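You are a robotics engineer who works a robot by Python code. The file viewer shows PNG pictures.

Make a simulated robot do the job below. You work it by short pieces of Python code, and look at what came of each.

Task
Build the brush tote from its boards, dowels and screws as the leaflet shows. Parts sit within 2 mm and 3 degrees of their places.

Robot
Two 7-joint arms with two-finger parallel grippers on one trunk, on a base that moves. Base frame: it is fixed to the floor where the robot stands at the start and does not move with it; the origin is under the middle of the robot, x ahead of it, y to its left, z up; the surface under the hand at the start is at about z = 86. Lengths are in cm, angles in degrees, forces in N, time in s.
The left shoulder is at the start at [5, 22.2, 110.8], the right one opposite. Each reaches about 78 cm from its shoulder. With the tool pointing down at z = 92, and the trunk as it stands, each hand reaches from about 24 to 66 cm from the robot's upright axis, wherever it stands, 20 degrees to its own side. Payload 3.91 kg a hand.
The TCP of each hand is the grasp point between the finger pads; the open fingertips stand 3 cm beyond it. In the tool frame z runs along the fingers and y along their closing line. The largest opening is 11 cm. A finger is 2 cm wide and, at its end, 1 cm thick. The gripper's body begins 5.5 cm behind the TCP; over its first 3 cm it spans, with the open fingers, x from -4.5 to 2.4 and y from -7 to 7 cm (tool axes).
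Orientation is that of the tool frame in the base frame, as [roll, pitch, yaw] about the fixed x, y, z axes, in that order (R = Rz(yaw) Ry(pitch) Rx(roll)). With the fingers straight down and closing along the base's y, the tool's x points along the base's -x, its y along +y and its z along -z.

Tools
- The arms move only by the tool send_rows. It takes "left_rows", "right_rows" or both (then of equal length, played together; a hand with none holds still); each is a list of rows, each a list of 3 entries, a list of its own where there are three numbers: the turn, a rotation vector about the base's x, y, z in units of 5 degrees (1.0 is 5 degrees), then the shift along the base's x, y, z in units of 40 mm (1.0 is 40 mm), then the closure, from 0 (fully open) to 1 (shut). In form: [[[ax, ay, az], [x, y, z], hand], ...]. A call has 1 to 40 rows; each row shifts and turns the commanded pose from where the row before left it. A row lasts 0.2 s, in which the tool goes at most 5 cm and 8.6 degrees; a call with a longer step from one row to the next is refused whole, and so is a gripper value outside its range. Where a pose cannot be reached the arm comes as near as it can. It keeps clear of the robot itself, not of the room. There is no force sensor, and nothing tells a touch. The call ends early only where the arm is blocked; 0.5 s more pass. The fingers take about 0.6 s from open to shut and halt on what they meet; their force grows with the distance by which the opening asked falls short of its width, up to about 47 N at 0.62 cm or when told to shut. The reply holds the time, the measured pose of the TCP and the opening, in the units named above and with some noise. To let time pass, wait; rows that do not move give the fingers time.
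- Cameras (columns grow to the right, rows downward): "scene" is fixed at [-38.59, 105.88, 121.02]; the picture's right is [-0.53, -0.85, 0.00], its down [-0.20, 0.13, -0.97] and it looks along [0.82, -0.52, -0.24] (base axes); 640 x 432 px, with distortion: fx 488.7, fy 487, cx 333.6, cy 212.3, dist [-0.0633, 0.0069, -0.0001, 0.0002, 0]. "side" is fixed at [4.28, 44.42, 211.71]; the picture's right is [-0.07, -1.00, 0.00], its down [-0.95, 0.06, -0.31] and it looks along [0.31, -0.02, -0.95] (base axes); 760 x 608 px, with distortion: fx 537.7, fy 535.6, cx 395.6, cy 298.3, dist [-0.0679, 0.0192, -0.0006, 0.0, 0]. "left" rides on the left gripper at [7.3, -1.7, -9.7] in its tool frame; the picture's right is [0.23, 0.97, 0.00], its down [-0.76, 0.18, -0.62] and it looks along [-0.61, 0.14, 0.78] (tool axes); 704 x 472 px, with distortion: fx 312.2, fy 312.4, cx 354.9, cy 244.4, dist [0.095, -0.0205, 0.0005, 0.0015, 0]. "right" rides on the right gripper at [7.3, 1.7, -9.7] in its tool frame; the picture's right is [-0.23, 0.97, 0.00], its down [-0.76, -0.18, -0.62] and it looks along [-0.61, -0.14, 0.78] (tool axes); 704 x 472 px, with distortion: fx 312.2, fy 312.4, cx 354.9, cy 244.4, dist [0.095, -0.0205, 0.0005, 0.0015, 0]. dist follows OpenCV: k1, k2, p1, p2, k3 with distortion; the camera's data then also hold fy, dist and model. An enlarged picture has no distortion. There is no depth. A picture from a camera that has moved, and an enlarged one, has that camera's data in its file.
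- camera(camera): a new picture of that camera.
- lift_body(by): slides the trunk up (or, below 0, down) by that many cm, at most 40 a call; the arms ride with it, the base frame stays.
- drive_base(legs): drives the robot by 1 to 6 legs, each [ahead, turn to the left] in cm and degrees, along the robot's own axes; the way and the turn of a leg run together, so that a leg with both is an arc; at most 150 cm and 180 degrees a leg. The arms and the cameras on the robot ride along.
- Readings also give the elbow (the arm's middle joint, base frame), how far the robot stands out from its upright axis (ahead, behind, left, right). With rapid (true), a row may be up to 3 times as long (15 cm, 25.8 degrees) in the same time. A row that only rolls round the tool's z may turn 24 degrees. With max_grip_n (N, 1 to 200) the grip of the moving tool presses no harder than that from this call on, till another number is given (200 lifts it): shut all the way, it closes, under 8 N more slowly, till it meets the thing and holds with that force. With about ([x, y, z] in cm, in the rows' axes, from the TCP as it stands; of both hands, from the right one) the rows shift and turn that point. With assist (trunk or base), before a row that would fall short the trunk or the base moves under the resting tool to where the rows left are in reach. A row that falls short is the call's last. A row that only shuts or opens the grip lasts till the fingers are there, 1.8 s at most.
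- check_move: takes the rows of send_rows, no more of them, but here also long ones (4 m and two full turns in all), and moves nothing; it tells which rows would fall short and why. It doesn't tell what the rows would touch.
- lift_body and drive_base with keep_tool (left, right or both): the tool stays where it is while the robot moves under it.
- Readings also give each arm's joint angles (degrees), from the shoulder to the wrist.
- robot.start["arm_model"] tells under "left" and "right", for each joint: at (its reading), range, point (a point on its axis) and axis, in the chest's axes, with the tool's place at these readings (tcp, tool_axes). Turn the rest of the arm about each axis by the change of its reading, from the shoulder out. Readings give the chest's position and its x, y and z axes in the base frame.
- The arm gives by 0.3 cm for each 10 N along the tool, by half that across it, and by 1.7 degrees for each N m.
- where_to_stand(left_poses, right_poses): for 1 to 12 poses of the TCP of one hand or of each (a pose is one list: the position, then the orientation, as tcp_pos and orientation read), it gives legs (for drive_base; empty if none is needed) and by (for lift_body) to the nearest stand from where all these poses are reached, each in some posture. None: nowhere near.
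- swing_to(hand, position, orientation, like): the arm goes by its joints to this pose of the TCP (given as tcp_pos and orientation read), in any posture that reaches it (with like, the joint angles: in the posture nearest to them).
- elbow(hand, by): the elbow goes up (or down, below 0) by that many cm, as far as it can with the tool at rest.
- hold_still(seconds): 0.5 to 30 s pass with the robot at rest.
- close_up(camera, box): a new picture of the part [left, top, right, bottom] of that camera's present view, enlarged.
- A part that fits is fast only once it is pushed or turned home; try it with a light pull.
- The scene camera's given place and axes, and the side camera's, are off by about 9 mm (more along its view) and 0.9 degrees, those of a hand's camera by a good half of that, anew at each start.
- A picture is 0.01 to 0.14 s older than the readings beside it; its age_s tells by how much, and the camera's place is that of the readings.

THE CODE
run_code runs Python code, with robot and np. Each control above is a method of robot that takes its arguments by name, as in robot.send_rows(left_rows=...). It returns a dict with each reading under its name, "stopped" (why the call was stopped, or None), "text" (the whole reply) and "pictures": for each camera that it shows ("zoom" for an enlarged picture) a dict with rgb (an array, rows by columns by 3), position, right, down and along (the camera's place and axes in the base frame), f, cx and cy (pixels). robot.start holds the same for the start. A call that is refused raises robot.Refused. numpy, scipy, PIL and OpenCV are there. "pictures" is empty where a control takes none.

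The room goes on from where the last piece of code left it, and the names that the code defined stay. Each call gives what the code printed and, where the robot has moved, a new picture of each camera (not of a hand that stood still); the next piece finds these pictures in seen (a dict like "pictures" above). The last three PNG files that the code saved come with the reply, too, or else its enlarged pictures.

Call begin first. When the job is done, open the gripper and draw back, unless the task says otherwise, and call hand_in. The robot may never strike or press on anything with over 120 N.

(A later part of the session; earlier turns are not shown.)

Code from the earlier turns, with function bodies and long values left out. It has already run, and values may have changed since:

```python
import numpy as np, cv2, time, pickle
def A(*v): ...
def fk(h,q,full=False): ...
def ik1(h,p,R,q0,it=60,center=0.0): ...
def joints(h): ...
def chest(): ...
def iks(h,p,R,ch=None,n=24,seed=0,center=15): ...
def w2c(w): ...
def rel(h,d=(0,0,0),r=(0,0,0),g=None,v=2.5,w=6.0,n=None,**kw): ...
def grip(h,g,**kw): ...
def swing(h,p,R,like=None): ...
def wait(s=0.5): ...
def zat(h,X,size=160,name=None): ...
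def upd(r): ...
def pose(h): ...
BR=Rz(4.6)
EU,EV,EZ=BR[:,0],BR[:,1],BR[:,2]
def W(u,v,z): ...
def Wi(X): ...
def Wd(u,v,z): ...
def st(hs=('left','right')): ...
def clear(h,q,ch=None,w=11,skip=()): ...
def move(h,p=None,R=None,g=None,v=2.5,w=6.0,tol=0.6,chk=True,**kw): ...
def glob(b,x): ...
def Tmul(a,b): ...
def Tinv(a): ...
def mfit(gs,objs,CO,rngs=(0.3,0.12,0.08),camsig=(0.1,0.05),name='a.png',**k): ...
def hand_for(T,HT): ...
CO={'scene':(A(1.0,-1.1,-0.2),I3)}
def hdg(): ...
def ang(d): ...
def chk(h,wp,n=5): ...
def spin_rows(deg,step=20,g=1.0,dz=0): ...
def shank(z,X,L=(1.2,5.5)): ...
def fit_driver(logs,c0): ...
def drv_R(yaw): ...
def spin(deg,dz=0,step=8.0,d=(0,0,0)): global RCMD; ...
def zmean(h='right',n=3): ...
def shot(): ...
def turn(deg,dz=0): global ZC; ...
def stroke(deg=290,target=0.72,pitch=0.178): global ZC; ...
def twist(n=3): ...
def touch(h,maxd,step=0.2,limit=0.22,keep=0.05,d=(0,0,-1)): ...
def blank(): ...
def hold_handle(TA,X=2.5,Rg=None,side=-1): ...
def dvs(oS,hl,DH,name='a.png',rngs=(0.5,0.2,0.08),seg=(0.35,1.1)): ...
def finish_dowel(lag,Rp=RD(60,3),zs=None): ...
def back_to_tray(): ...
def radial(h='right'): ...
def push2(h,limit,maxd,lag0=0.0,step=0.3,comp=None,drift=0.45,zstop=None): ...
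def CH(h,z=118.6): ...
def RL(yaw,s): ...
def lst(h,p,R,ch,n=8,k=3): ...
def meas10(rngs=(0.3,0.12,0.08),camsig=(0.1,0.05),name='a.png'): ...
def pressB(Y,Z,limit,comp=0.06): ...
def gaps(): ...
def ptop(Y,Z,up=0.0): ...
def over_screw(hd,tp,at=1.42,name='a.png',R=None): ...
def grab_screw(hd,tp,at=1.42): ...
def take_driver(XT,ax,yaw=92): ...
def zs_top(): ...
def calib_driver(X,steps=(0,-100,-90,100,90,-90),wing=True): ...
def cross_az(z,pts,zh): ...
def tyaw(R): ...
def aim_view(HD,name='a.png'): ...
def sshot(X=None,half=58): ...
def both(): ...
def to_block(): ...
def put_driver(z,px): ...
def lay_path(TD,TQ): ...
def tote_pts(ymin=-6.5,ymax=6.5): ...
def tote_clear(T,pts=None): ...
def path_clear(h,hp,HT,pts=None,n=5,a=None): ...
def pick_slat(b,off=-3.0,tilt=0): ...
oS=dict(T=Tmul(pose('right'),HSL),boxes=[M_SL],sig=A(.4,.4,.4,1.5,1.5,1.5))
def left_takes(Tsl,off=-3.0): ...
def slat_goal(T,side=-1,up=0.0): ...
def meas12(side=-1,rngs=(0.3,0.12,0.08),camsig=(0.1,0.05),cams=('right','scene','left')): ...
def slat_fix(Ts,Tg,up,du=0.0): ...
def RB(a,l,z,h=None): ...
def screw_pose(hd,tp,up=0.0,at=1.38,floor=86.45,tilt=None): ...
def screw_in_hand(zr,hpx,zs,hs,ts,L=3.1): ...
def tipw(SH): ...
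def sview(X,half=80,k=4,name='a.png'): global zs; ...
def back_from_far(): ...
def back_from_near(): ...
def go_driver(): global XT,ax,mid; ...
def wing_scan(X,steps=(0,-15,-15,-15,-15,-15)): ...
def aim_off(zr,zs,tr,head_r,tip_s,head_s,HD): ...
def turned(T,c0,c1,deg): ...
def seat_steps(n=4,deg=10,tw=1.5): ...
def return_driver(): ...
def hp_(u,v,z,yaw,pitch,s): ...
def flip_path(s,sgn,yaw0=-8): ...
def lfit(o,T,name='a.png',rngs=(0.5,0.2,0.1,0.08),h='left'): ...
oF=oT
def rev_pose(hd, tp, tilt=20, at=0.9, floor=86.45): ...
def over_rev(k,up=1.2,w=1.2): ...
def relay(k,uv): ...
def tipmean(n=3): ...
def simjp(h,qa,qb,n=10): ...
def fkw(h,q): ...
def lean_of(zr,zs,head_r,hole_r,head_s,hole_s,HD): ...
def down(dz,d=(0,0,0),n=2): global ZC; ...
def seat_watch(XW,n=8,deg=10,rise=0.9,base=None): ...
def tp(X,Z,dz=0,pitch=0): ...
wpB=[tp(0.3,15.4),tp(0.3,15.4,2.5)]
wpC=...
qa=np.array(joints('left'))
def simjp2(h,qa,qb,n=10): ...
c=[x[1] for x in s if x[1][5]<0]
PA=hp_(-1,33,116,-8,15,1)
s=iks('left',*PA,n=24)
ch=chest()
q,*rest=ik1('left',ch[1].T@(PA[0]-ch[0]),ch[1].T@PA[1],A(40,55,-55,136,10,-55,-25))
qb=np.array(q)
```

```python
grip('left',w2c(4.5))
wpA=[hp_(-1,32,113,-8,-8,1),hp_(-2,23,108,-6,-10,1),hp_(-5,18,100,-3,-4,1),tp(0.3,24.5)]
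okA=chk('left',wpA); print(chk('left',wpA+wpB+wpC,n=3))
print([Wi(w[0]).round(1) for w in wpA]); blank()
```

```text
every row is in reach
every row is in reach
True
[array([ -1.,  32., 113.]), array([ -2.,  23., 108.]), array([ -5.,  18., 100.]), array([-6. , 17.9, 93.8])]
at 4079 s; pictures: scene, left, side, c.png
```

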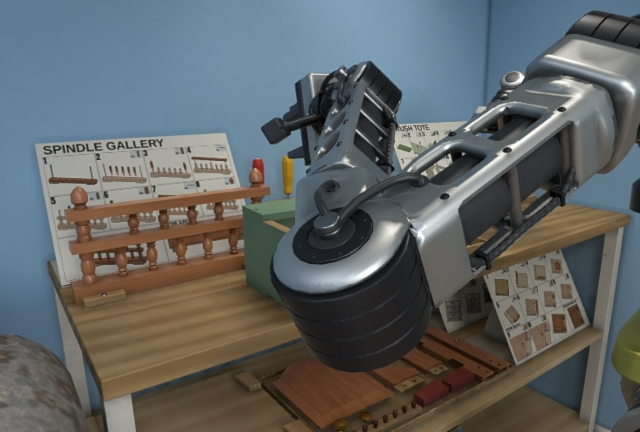

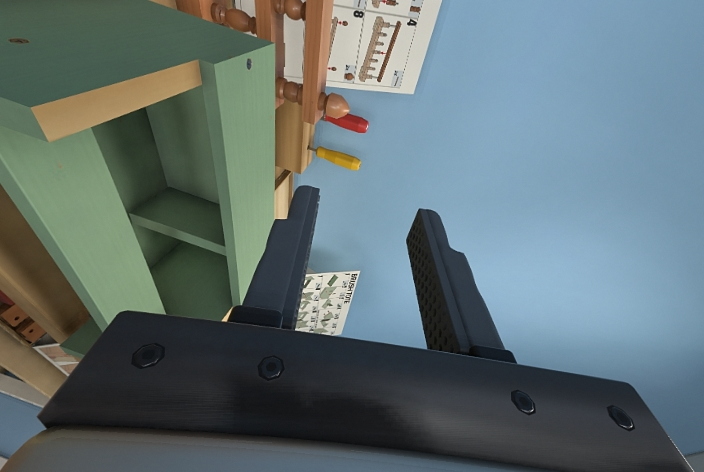

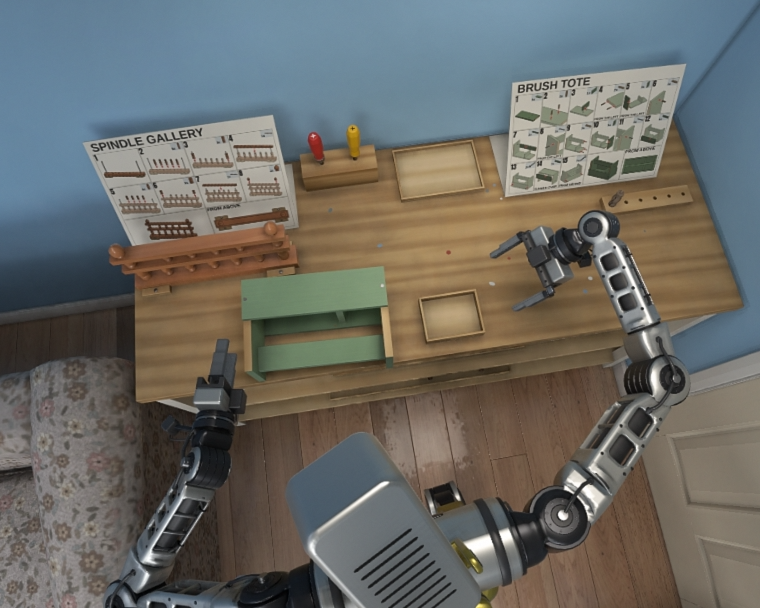

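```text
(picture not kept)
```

```python
for w_ in wpA: move('left',*w_,v=2.5,w=6)
wait(); st(('left',))
print({k:(type(v).__name__, len(v) if hasattr(v,'__len__') else v) for k,v in oF.items()}); print(oF['boxes'][-1]); print(oS['boxes'])
```

```text
left uvz [-6.03 17.91 93.83] z [ 0.999 -0.047 -0.004] x [ 0.047  0.999 -0.002] w 4.52 q [-18.  16. -34. 116. -83. -26.  -4.] elb [-50.  33.  95.]
{'T': ('tuple', 2), 'boxes': ('list', 6), 'sig': ('ndarray', 6)}
(array([ 0. , -7.1,  3.7]), array([[ 1.,  0.,  0.],
       [ 0.,  0., -1.],
       [ 0.,  1.,  0.]]), (31.2, 9, 1.2))
[(array([0., 0., 0.]), array([[1., 0., 0.],
       [0., 1., 0.],
       [0., 0., 1.]]), (31.2, 9, 1.2))]
at 4087 s; pictures: scene, left, side
```

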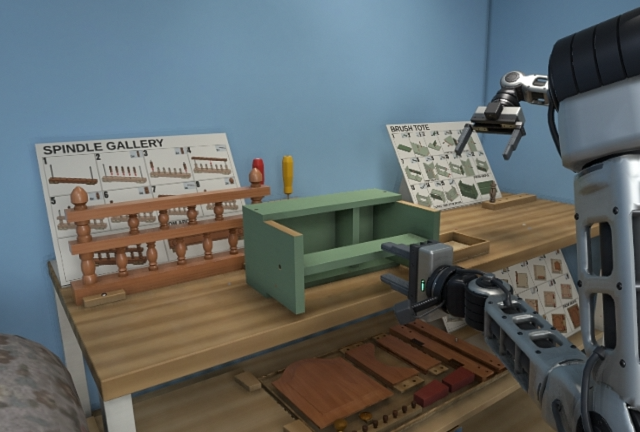

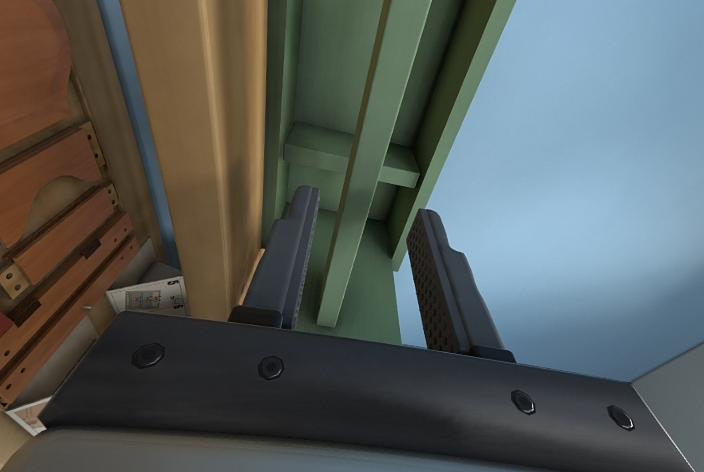

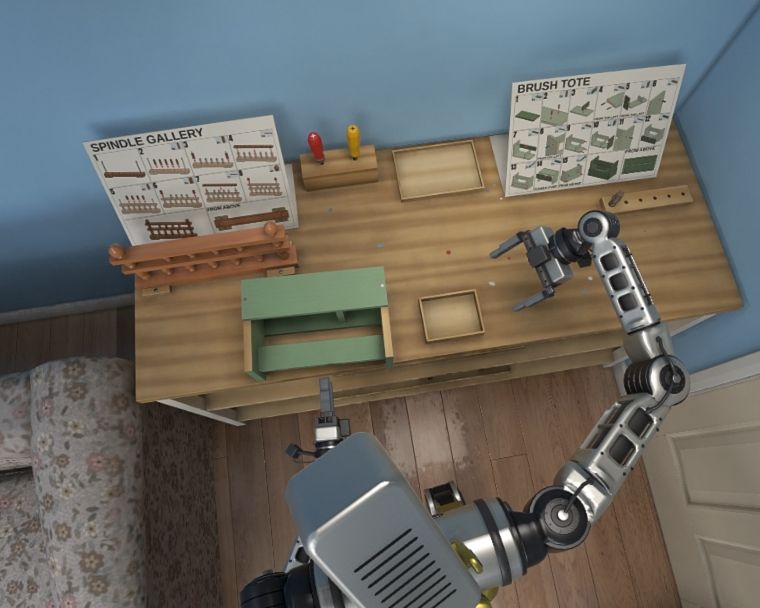

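```python
b=oF['boxes'][-1]
oA=dict(T=oF['T'],boxes=list(oF['boxes'])+[(A(0,7.1,3.7),b[1],b[2])],sig=oF['sig'])
T0=(oF['T'][0]+Wd(0.5,0,0),oF['T'][1])
TL=lfit(oA,T0,rngs=(0.6,0.3,0.12,0.08)); print(Wi(TL[0]), (BR.T@TL[1]).round(3), Wi(glob(TL,A(0.3,0,15.4))))
```

```text
jfit edges 254 pins 0 holes 0 med 0.023 inl 0.85
  off [-0.397  0.124  0.168] turn [0.32 0.18 0.57]
[18.61  17.252 93.806] [[-0.041  0.001 -0.999]
 [-0.999 -0.006  0.041]
 [-0.006  1.     0.001]] [ 3.21  17.587 93.819]
at 4087 s; pictures: a.png
```

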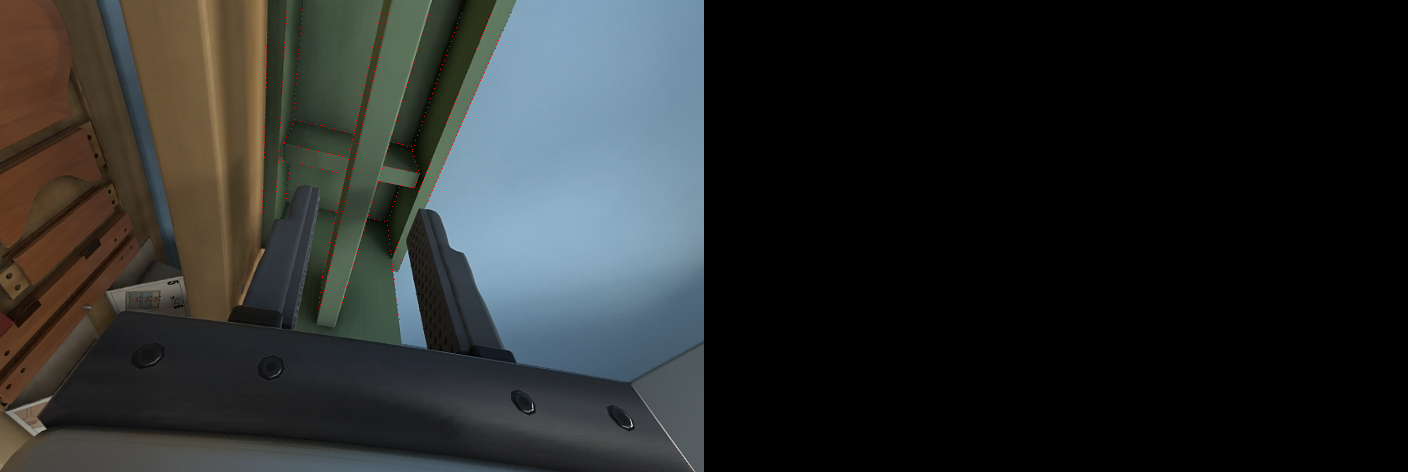

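```python
T=TL; yawT=np.degrees(np.arctan2(-T[1][:,2]@EV,-T[1][:,2]@EU))
move('left',*tp(0.3,20),v=1.5); move('left',*tp(0.3,15.4),v=1); wait()
TL2=lfit(oA,TL,rngs=(0.3,0.12,0.08)); P,R=pose('left'); print('handle in tool',R.T@(glob(TL2,A(0.3,0,15.4))-P)); st(('left',))
```

```text
jfit edges 233 pins 0 holes 0 med 0.011 inl 0.80
  off [-0.063  0.012 -0.013] turn [-0.11 -0.16 -0.02]
handle in tool [-0.141  0.025 -0.111]
left uvz [ 3.27 17.74 93.78] z [ 0.999 -0.047  0.002] x [ 0.047  0.999 -0.002] w 4.52 q [ -2.  11. -33. 102. -71. -24. -12.] elb [-42.  31.  93.]
at 4090 s; pictures: scene, left, side, a.png
```

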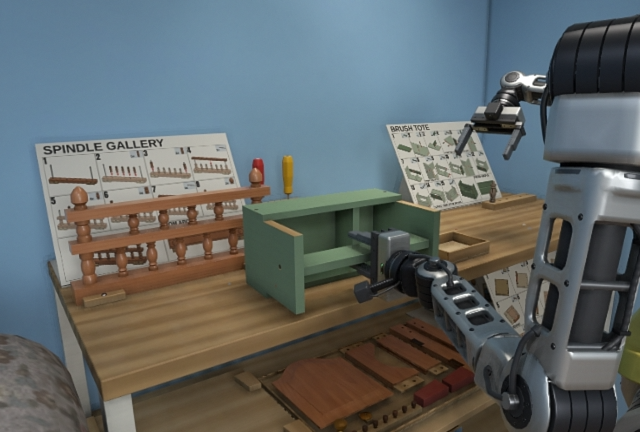

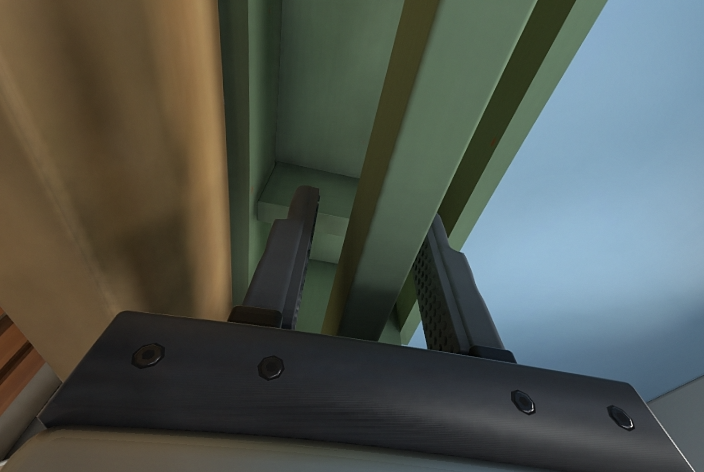

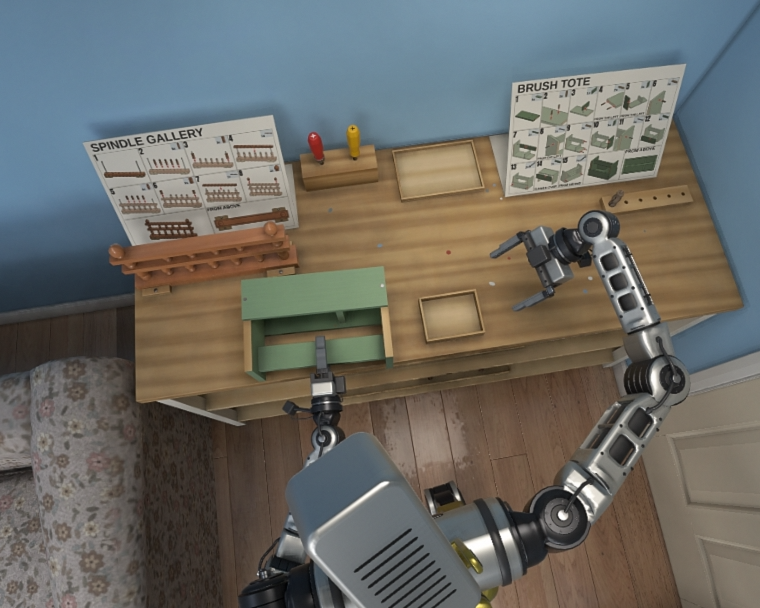

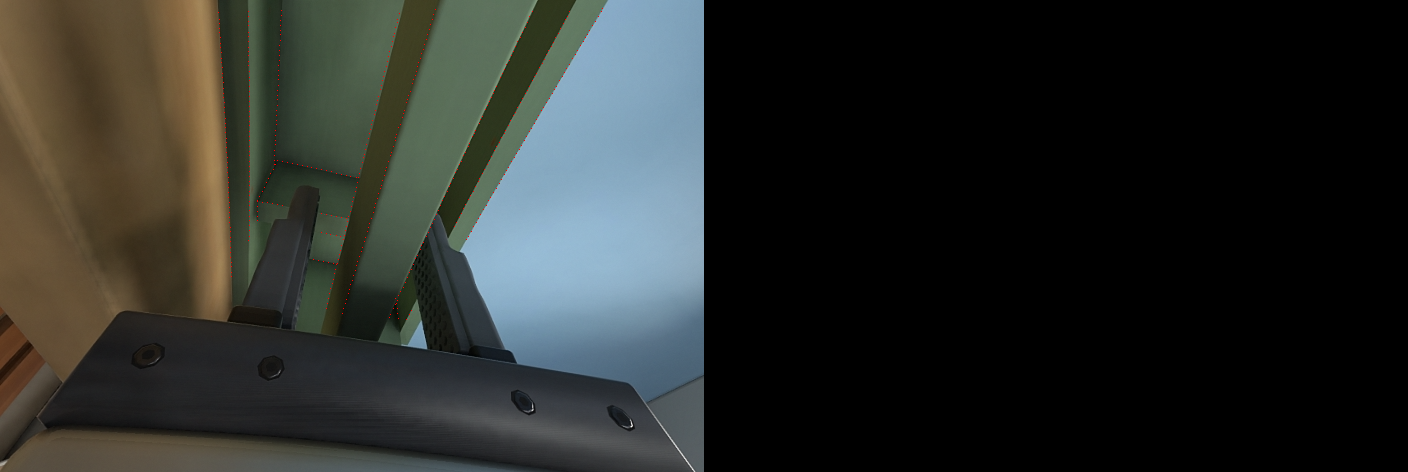

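```python
P,R=pose('left'); p=Wi(P)
wpC=[hp_(p[0],p[1],96.3,yawT,0,1),hp_(p[0],p[1],99.5,yawT,8,1),hp_(2,18,105,yawT,30,1),hp_(3,18.5,107.5,yawT,60,1),hp_(5,18.5,107.5,yawT,90,1),hp_(11.5,18,104,0,90,1)]
HT=Tmul(Tinv(pose('left')),TL2)
ok=chk('left',wpC,n=5); print(path_clear('left',wpC,HT,tote_pts(-7.7,7.7)))
if ok:
    grip('left',w2c(2.2)); grip('left',1.0); wait(); st(('left',))
    TL3=lfit(oA,TL2,rngs=(0.3,0.12,0.08)); HT=Tmul(Tinv(pose('left')),TL3)
    move('left',*wpC[0],v=0.6); wait(); st(('left',))
    TL4=lfit(oA,Tmul(pose('left'),HT),rngs=(0.5,0.2,0.1)); print(Wi(TL4[0]))
```

```text
every row is in reach
[{'bench': 0.3}, {'bench': 2.5, 'gallery': 4.2}, {'bench': 3.3, 'gallery': 4.0}, {'bench': 3.1, 'gallery': 4.6}, {'bench': 3.4}, {'bench': 1.6}]
left uvz [ 3.21 17.8  93.73] z [ 0.999 -0.045  0.01 ] x [ 0.045  0.999 -0.   ] w 1.57 q [ -2.  10. -32. 102. -73. -23. -10.] elb [-42.  31.  94.]
  jfit edges 226 pins 0 holes 0 med 0.006 inl 0.84
  off [-0.006 -0.011 -0.012] turn [0.04 0.09 0.07]
t: 4094.1
left_tcp_pos: [30.7, 57.66, 95.44]
left_orientation: [92.6, -0.4, 91.7]
left_grip_width: 1.57
left_joint angles: [0.2, 13.5, -35.7, 107.4, -56.9, -30.0, -24.0]
left_elbow: [-14.3, 69.02, 93.78]
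right_tcp_pos: [40.01, 16.9, 109.93]
right_orientation: [-179.8, 44.8, -75.3]
right_grip_width: 10.98
right_joint angles: [78.3, 62.9, -70.0, 67.6, 126.4, -93.8, -84.5]
right_elbow: [14.98, -1.87, 120.18]
left joints allow a turn about the tool's z of: [220.0, -40.0]
trunk travel left (down, up): [-47.1, 1.2]
robot x, y, heading: [-14.77, 40.34, 12.3]
stands out: [55.6, 29.3, 34.5, 54.2]
chest position: [-14.79, 40.36, 122.82]
chest axes: [[0.9766, 0.2149, -0.0017], [-0.2149, 0.9766, -0.0002], [0.0016, 0.0006, 1.0]]
Traceback (most recent call last):
  File "code477", line 8, in <module>
    move('left',*wpC[0],v=0.6); wait(); st(('left',))
    ~~~~^^^^^^^^^^^^^^^^^^^^^^
Stop: move short: 0.85 cm 2.5 deg
at 4094 s; pictures: scene, left, side, a.png
```

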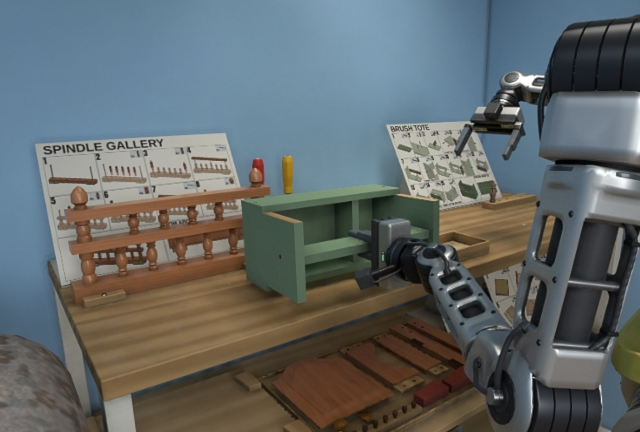

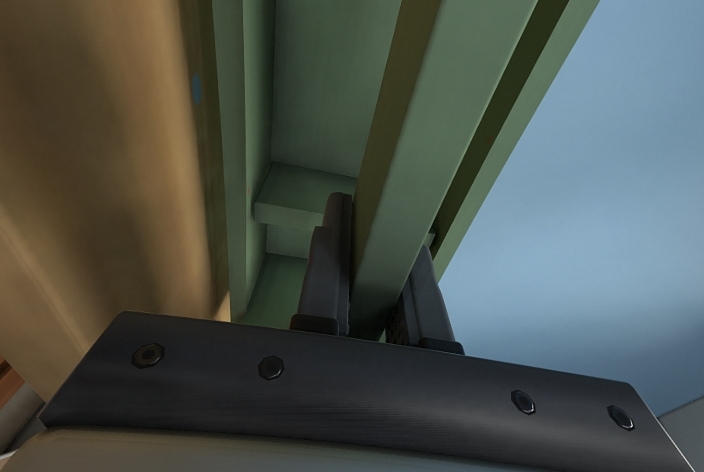

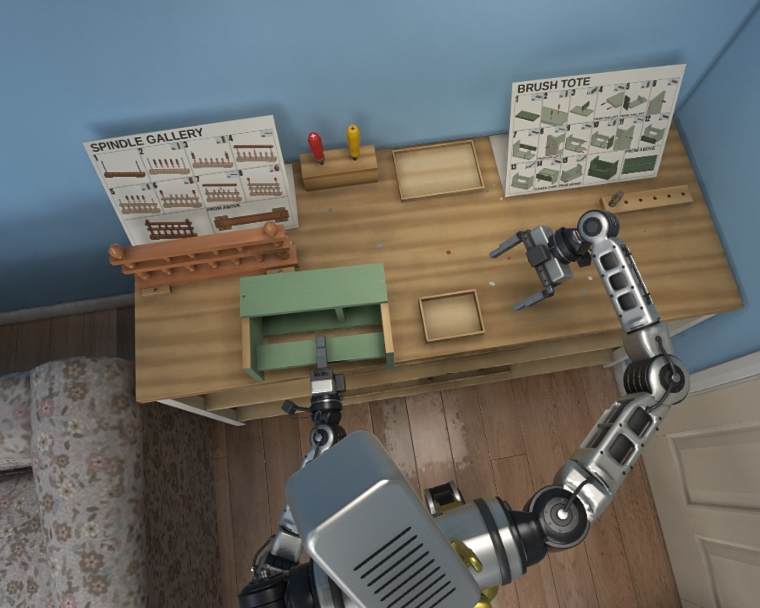

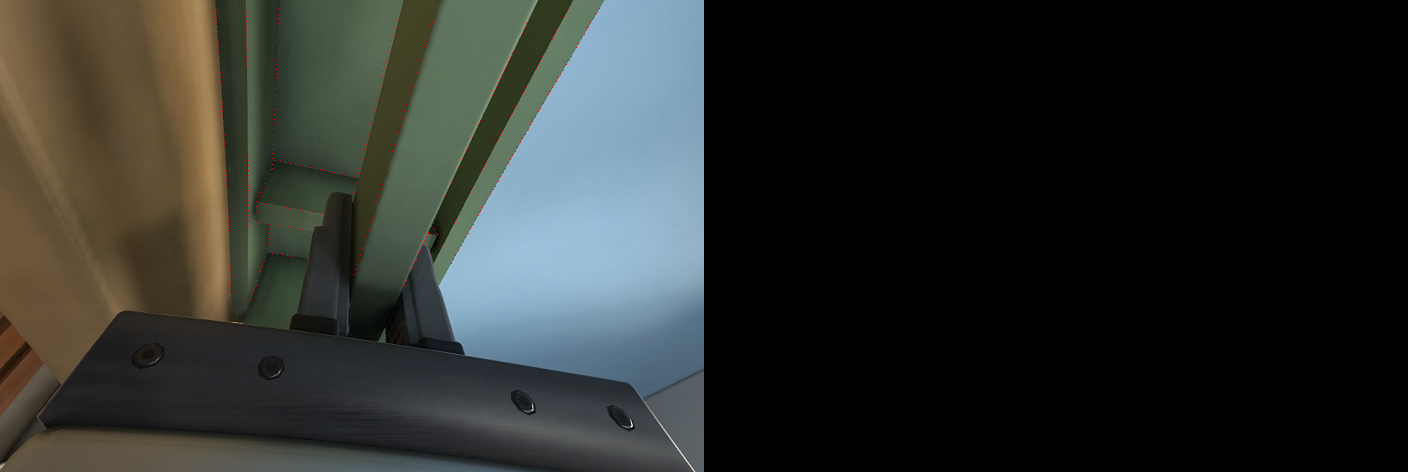

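```python
TL4=lfit(oA,Tmul(pose('left'),HT),rngs=(0.5,0.2,0.1)); print(Wi(TL4[0]))
move('left',*wpC[1],v=0.8,w=2,tol=1.5); move('left',*wpC[2],v=1,w=3,tol=1.5); wait(); st(('left',))
TL4=lfit(oA,Tmul(pose('left'),HT),rngs=(0.5,0.2,0.1)); print(Wi(TL4[0]))
```

```text
jfit edges 241 pins 0 holes 0 med 0.011 inl 0.83
  off [ 0.067 -0.043  0.028] turn [-0.19  0.07  0.17]
[18.52  17.135 94.709]
left uvz [  1.78  18.04 105.29] z [ 0.869 -0.036 -0.493] x [ 0.04   0.999 -0.002] w 1.57 q [ 23.  16. -38. 128.  -4. -84. -56.] elb [-30.  35.  97.]
  jfit edges 244 pins 0 holes 0 med 0.010 inl 0.95
  off [ 0.036 -0.132  0.022] turn [-0.04  0.7   0.01]
[14.963 17.582 97.494]
at 4099 s; pictures: scene, left, side, a.png
```

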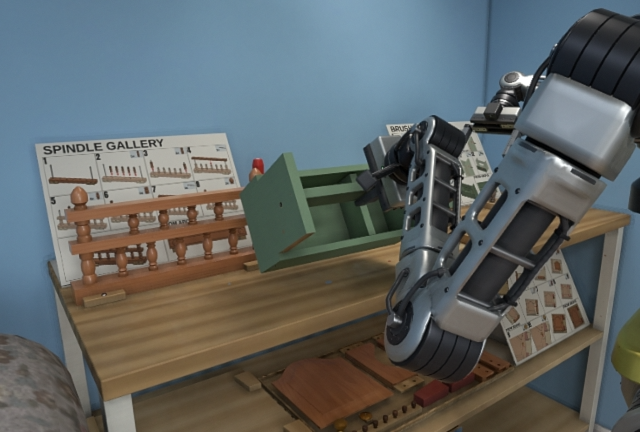

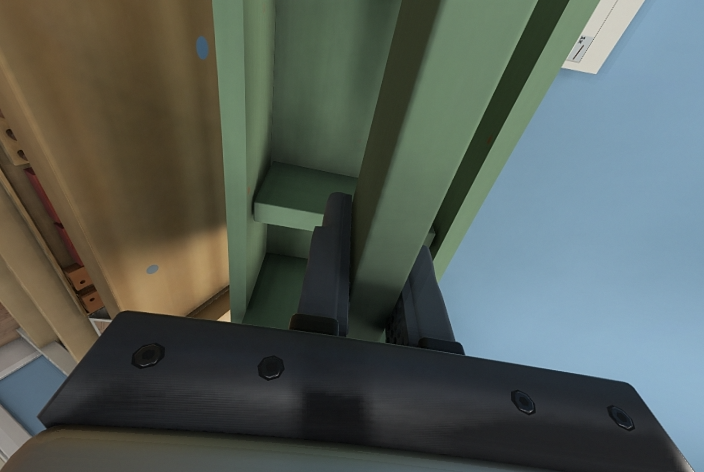

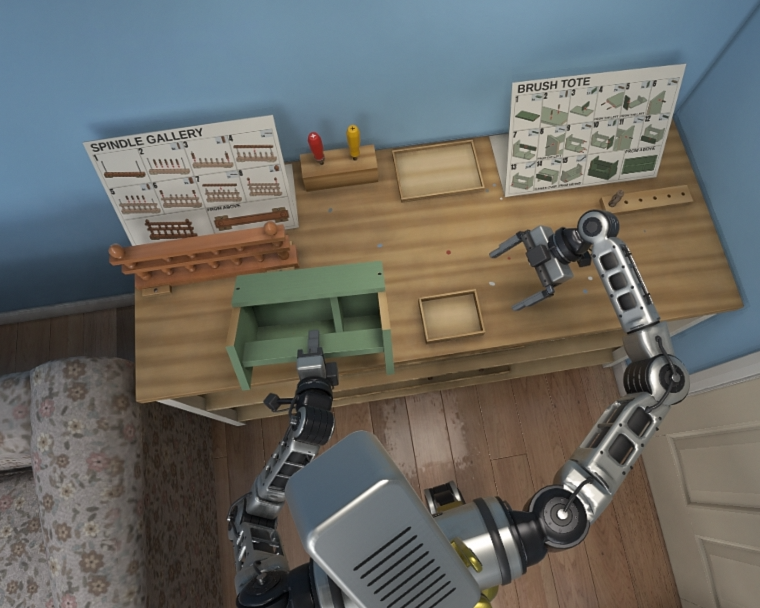

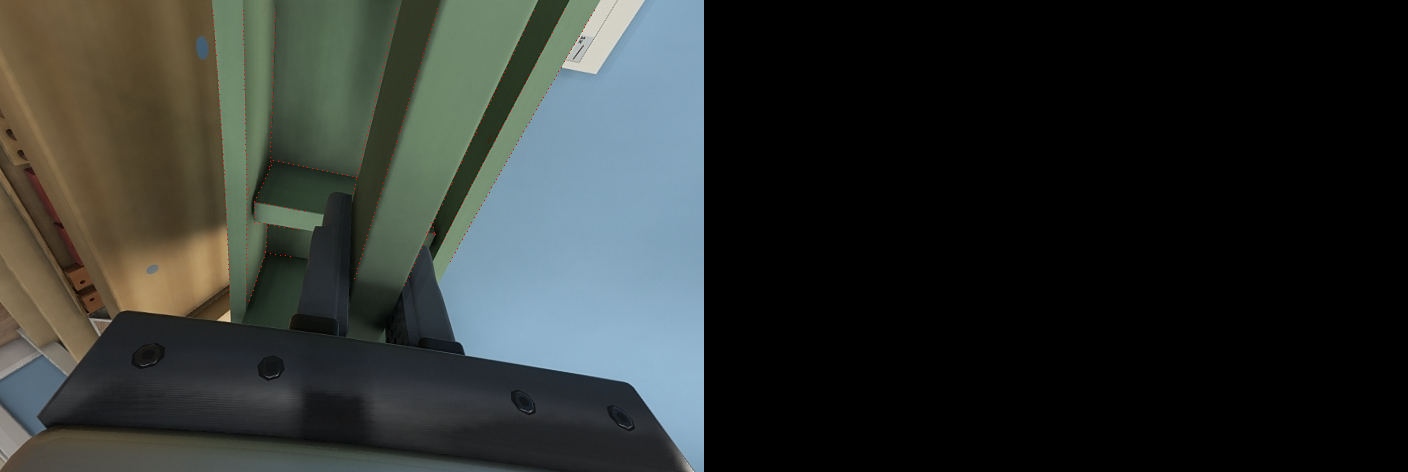

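```python
assert chk('left',wpC[3:])
for w_ in wpC[3:]: move('left',*w_,v=1,w=3,tol=1.5)
wait(); st(('left',))
TL4=lfit(oA,Tmul(pose('left'),HT),rngs=(0.5,0.2,0.1)); print(Wi(TL4[0]),(BR.T@TL4[1]).round(3))
```

```text
every row is in reach
left uvz [ 11.54  17.93 103.95] z [-0.005 -0.007 -1.   ] x [-0.     1.    -0.007] w 1.58 q [  80.    7.  -66.   54.   68. -102.  -56.] elb [-13.  32. 118.]
  jfit edges 213 pins 0 holes 0 med 0.010 inl 0.89
  off [ 0.012 -0.112 -0.055] turn [0.15 0.13 0.04]
[11.325 17.98  88.599] [[-0.004  1.     0.016]
 [-1.    -0.004 -0.002]
 [-0.002 -0.016  1.   ]]
at 4110 s; pictures: scene, left, side, a.png
```

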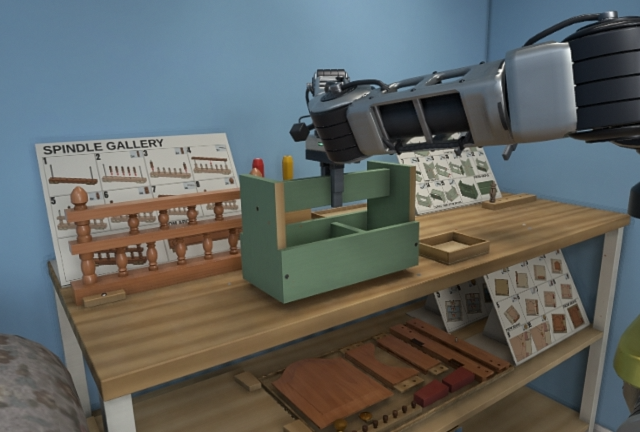

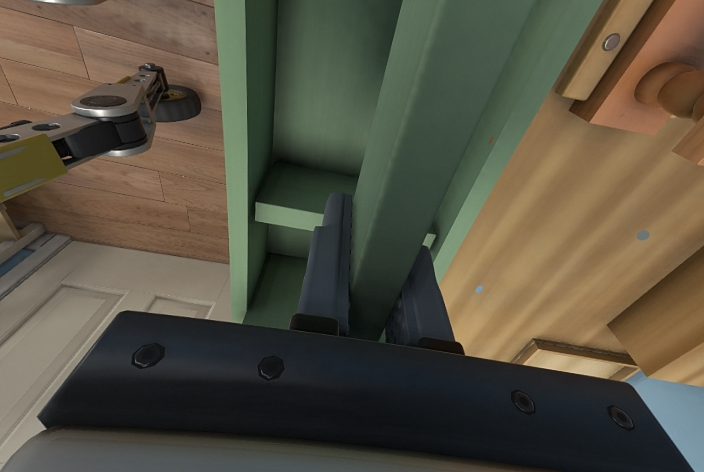

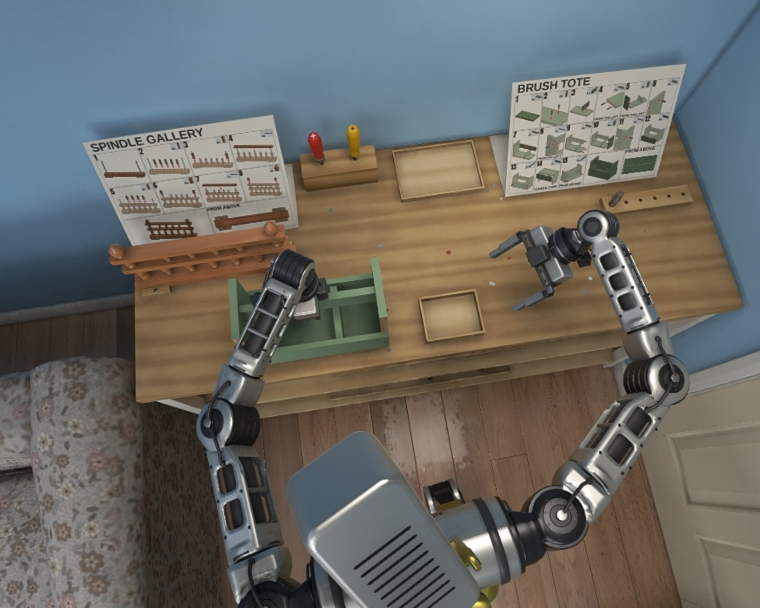

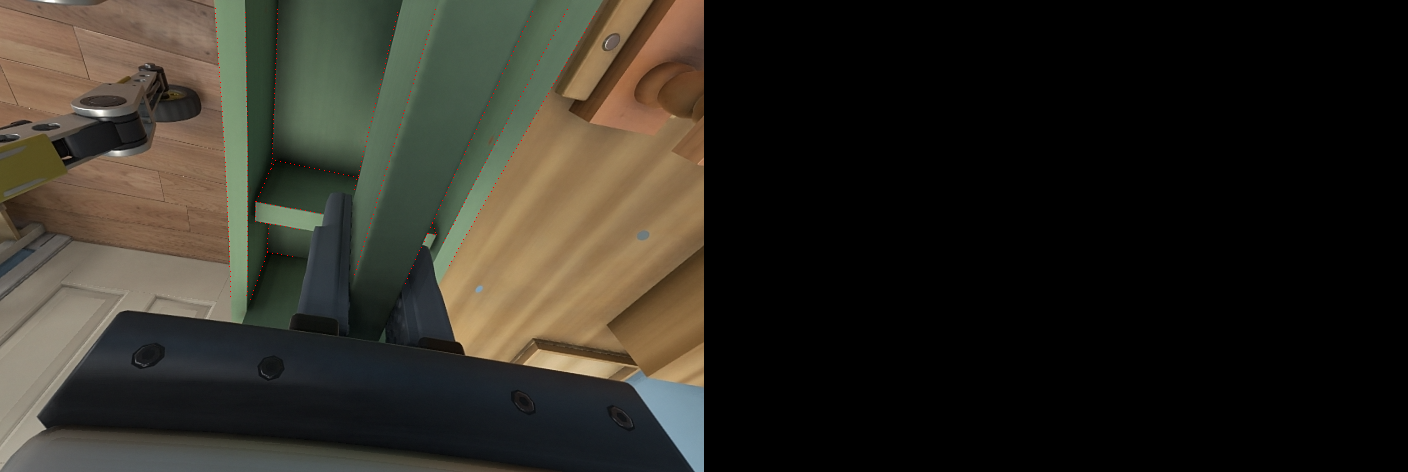

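```python
HT=Tmul(Tinv(pose('left')),TL4)
Rg=np.column_stack([-EV,EU,EZ]); Pg,Rh=hand_for((W(11.7,18,87.6),Rg),HT)
move('left',Pg,Rh,v=0.5,w=1.5,tol=1.0); wait()
t=touch('left',2.0,step=0.15,limit=0.42,keep=0.38); st(('left',))
TL5=lfit(oA,Tmul(pose('left'),HT),rngs=(0.3,0.12,0.08)); print(t,Wi(TL5[0]),(BR.T@TL5[1]).round(3))
```

```text
touch: sent 1.20 lag 0.50
left uvz [ 11.64  18.   102.26] z [ 0.016 -0.003 -1.   ] x [-0.009  1.    -0.003] w 1.58 q [  78.    8.  -66.   55.   67. -100.  -55.] elb [-13.  33. 117.]
  jfit edges 217 pins 0 holes 0 med 0.010 inl 0.91
  off [ 0.065  0.031 -0.051] turn [-0.04  0.03  0.07]
True [11.773 18.194 86.89 ] [[ 0.006  1.    -0.003]
 [-1.     0.005 -0.004]
 [-0.004  0.003  1.   ]]
at 4116 s; pictures: scene, left, side, a.png
```

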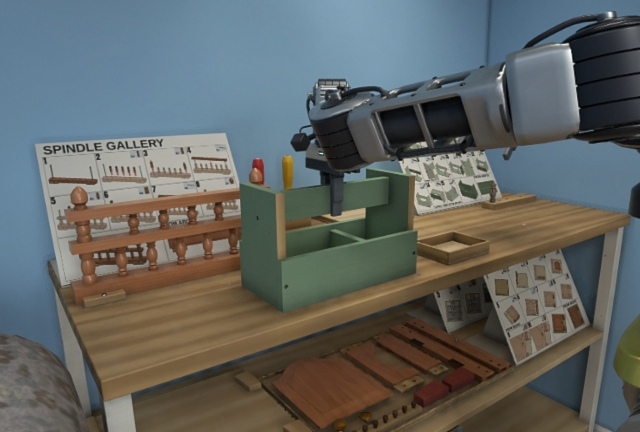

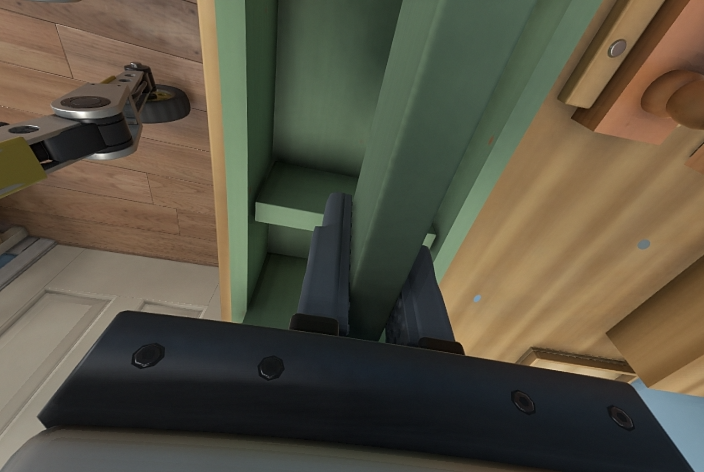

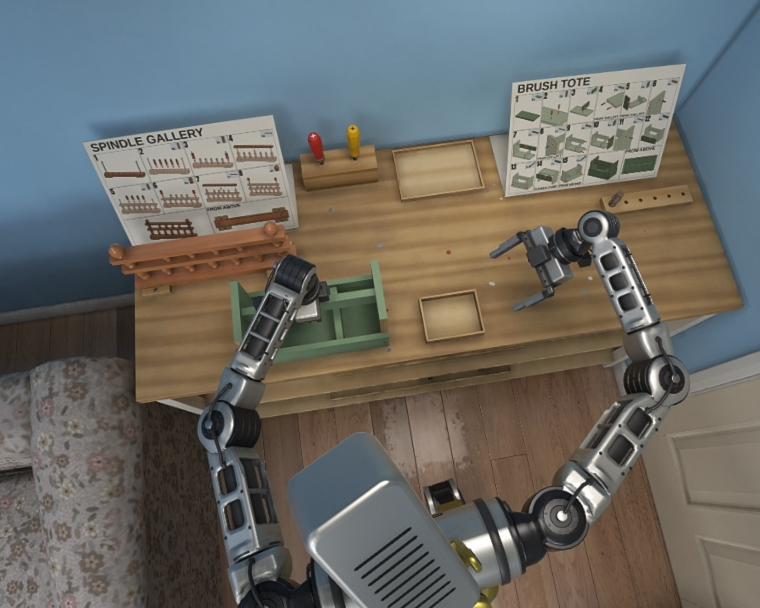

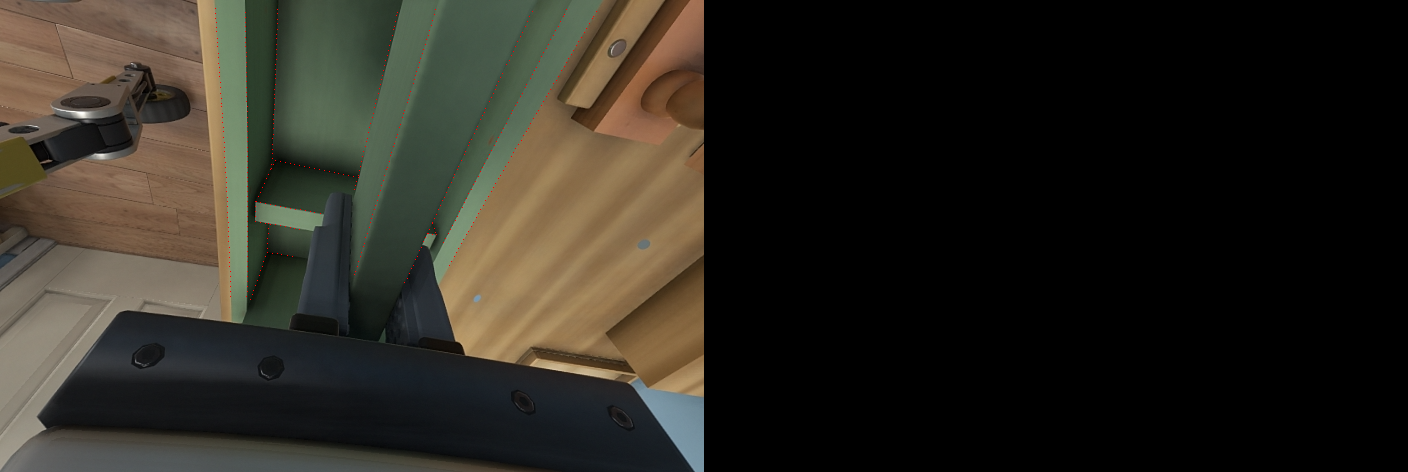

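```python
grip('left',w2c(2.4)); grip('left',w2c(6.0)); wait()
rel('left',(0,0,6),v=1.2); rel('left',(0,0,8),v=2); wait(); grip('left',0.0); st(('left',))
TL6=lfit(oA,TL5,rngs=(0.4,0.15,0.08)); print(Wi(TL6[0]),(BR.T@TL6[1]).round(3))
wp=[hp_(2,40,118,0,75,1)]
if chk('left',wp): move('left',*wp[0],v=2.5,w=6); wait()
st()
```

```text
left uvz [ 11.72  18.02 115.76] z [ 0.015 -0.002 -1.   ] x [-0.009  1.    -0.002] w 11.01 q [  92.    5.  -64.   48.   74. -110.  -57.] elb [-13.  31. 125.]
  jfit edges 297 pins 0 holes 0 med 0.016 inl 0.87
  off [ 0.016 -0.015 -0.062] turn [ 0.04  0.25 -0.13]
[11.723 18.19  86.828] [[ 0.003  1.     0.001]
 [-1.     0.003 -0.005]
 [-0.005 -0.001  1.   ]]
every row is in reach
left uvz [  1.92  40.09 118.1 ] z [ 0.258 -0.    -0.966] x [0.002 1.    0.   ] w 11.01 q [  93.   54.  -68.   93.   86. -101.  -61.] elb [-27.  52. 124.]
right uvz [  8.97 -24.22 109.99] z [-0.117  0.695 -0.709] x [ 0.123 -0.698 -0.705] w 10.98 q [ 79.  63. -70.  68. 126. -94. -84.] elb [-17. -41. 120.]
at 4126 s; pictures: scene, left, side, a.png
```

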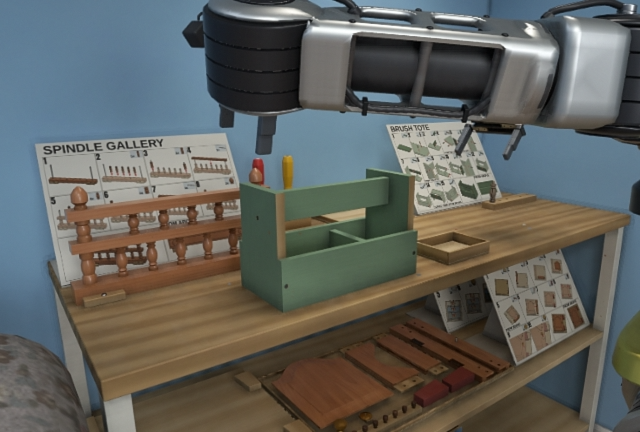

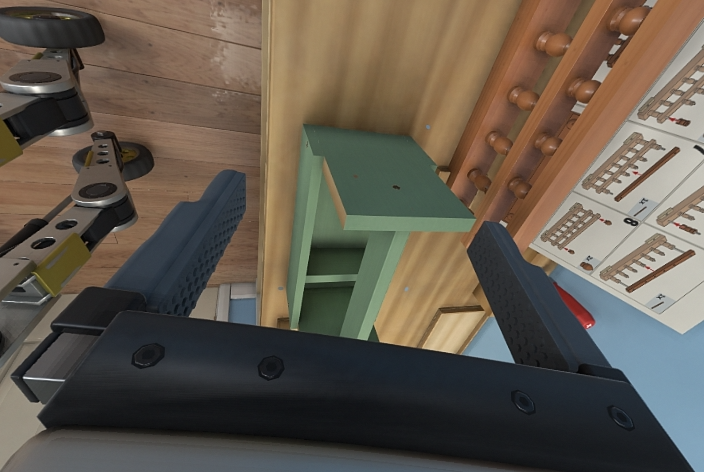

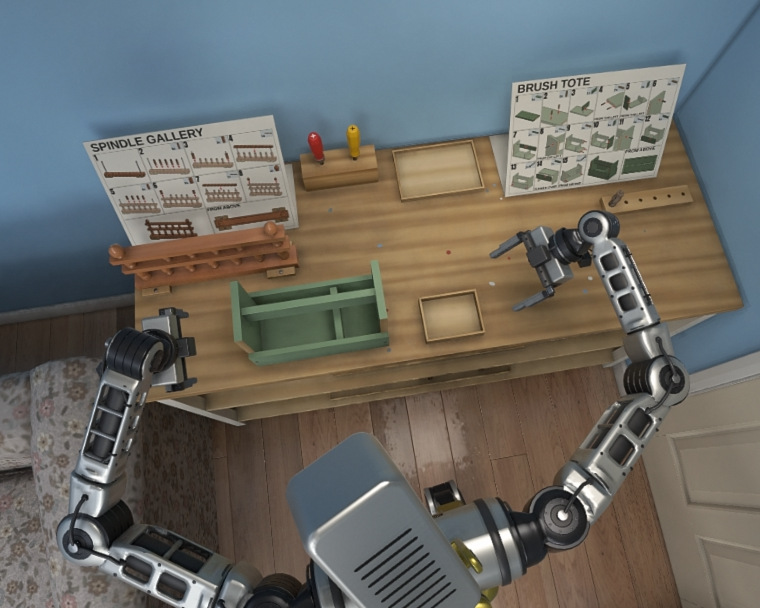

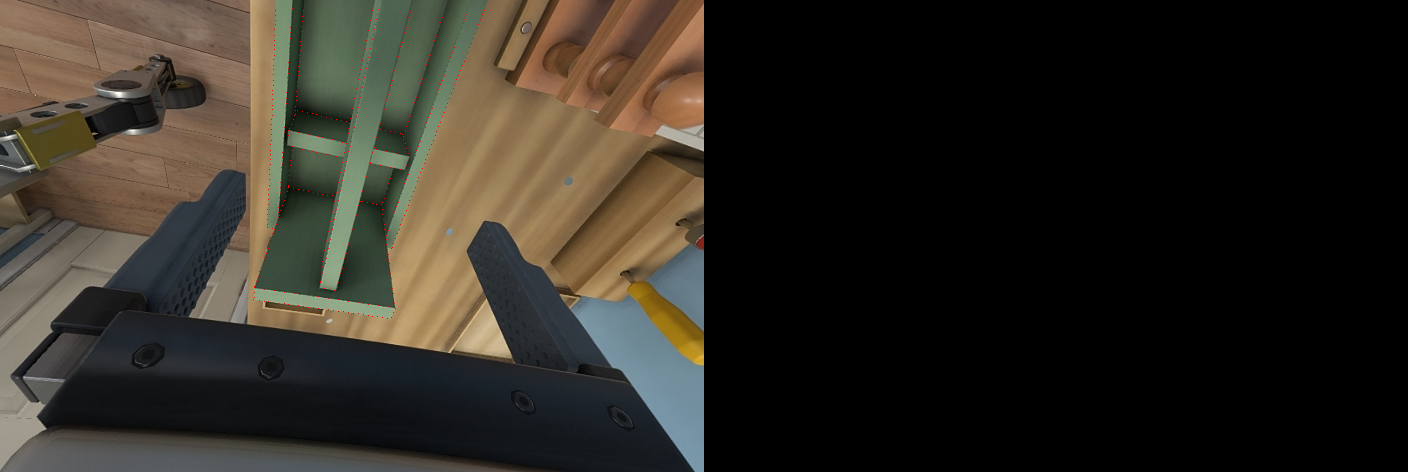

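```python
oA['T']=TL6; T=TL6
print([(b[0].round(2),b[2]) for b in oA['boxes']])
gs=[[zat('scene',glob(T,A(-12,-2,13)),110),zat('scene',glob(T,A(-10,-5,3)),110),zat('scene',glob(T,A(10,-4,9)),160)],
    [zat('side',glob(T,A(0,0,10)),190)],[zat('right',glob(T,A(12,0,9)),260)],[zat('left',glob(T,A(-8,0,10)),330)]]
Ts=mfit(gs,[oA],CO,rngs=(0.6,0.3,0.12),camsig=(0.3,0.3)); print(Wi(Ts[0][0]))
```

```text
[(array([-14.8,   0. ,   9.2]), (1.6, 13, 20)), (array([0., 0., 0.]), (28, 13, 1.6)), (array([4.8, 0. , 4. ]), (1.6, 12.5, 6.4)), (array([ 0.  ,  0.  , 15.42]), (28, 1.6, 5.4)), (array([14.8,  0. ,  9.2]), (1.6, 13, 20)), (array([ 0. , -7.1,  3.7]), (31.2, 9, 1.2)), (array([0. , 7.1, 3.7]), (31.2, 9, 1.2))]
  jfit edges 1973 pins 0 holes 0 med 0.010 inl 0.95
[11.752 18.119 86.894]
at 4126 s; pictures: a.png
```

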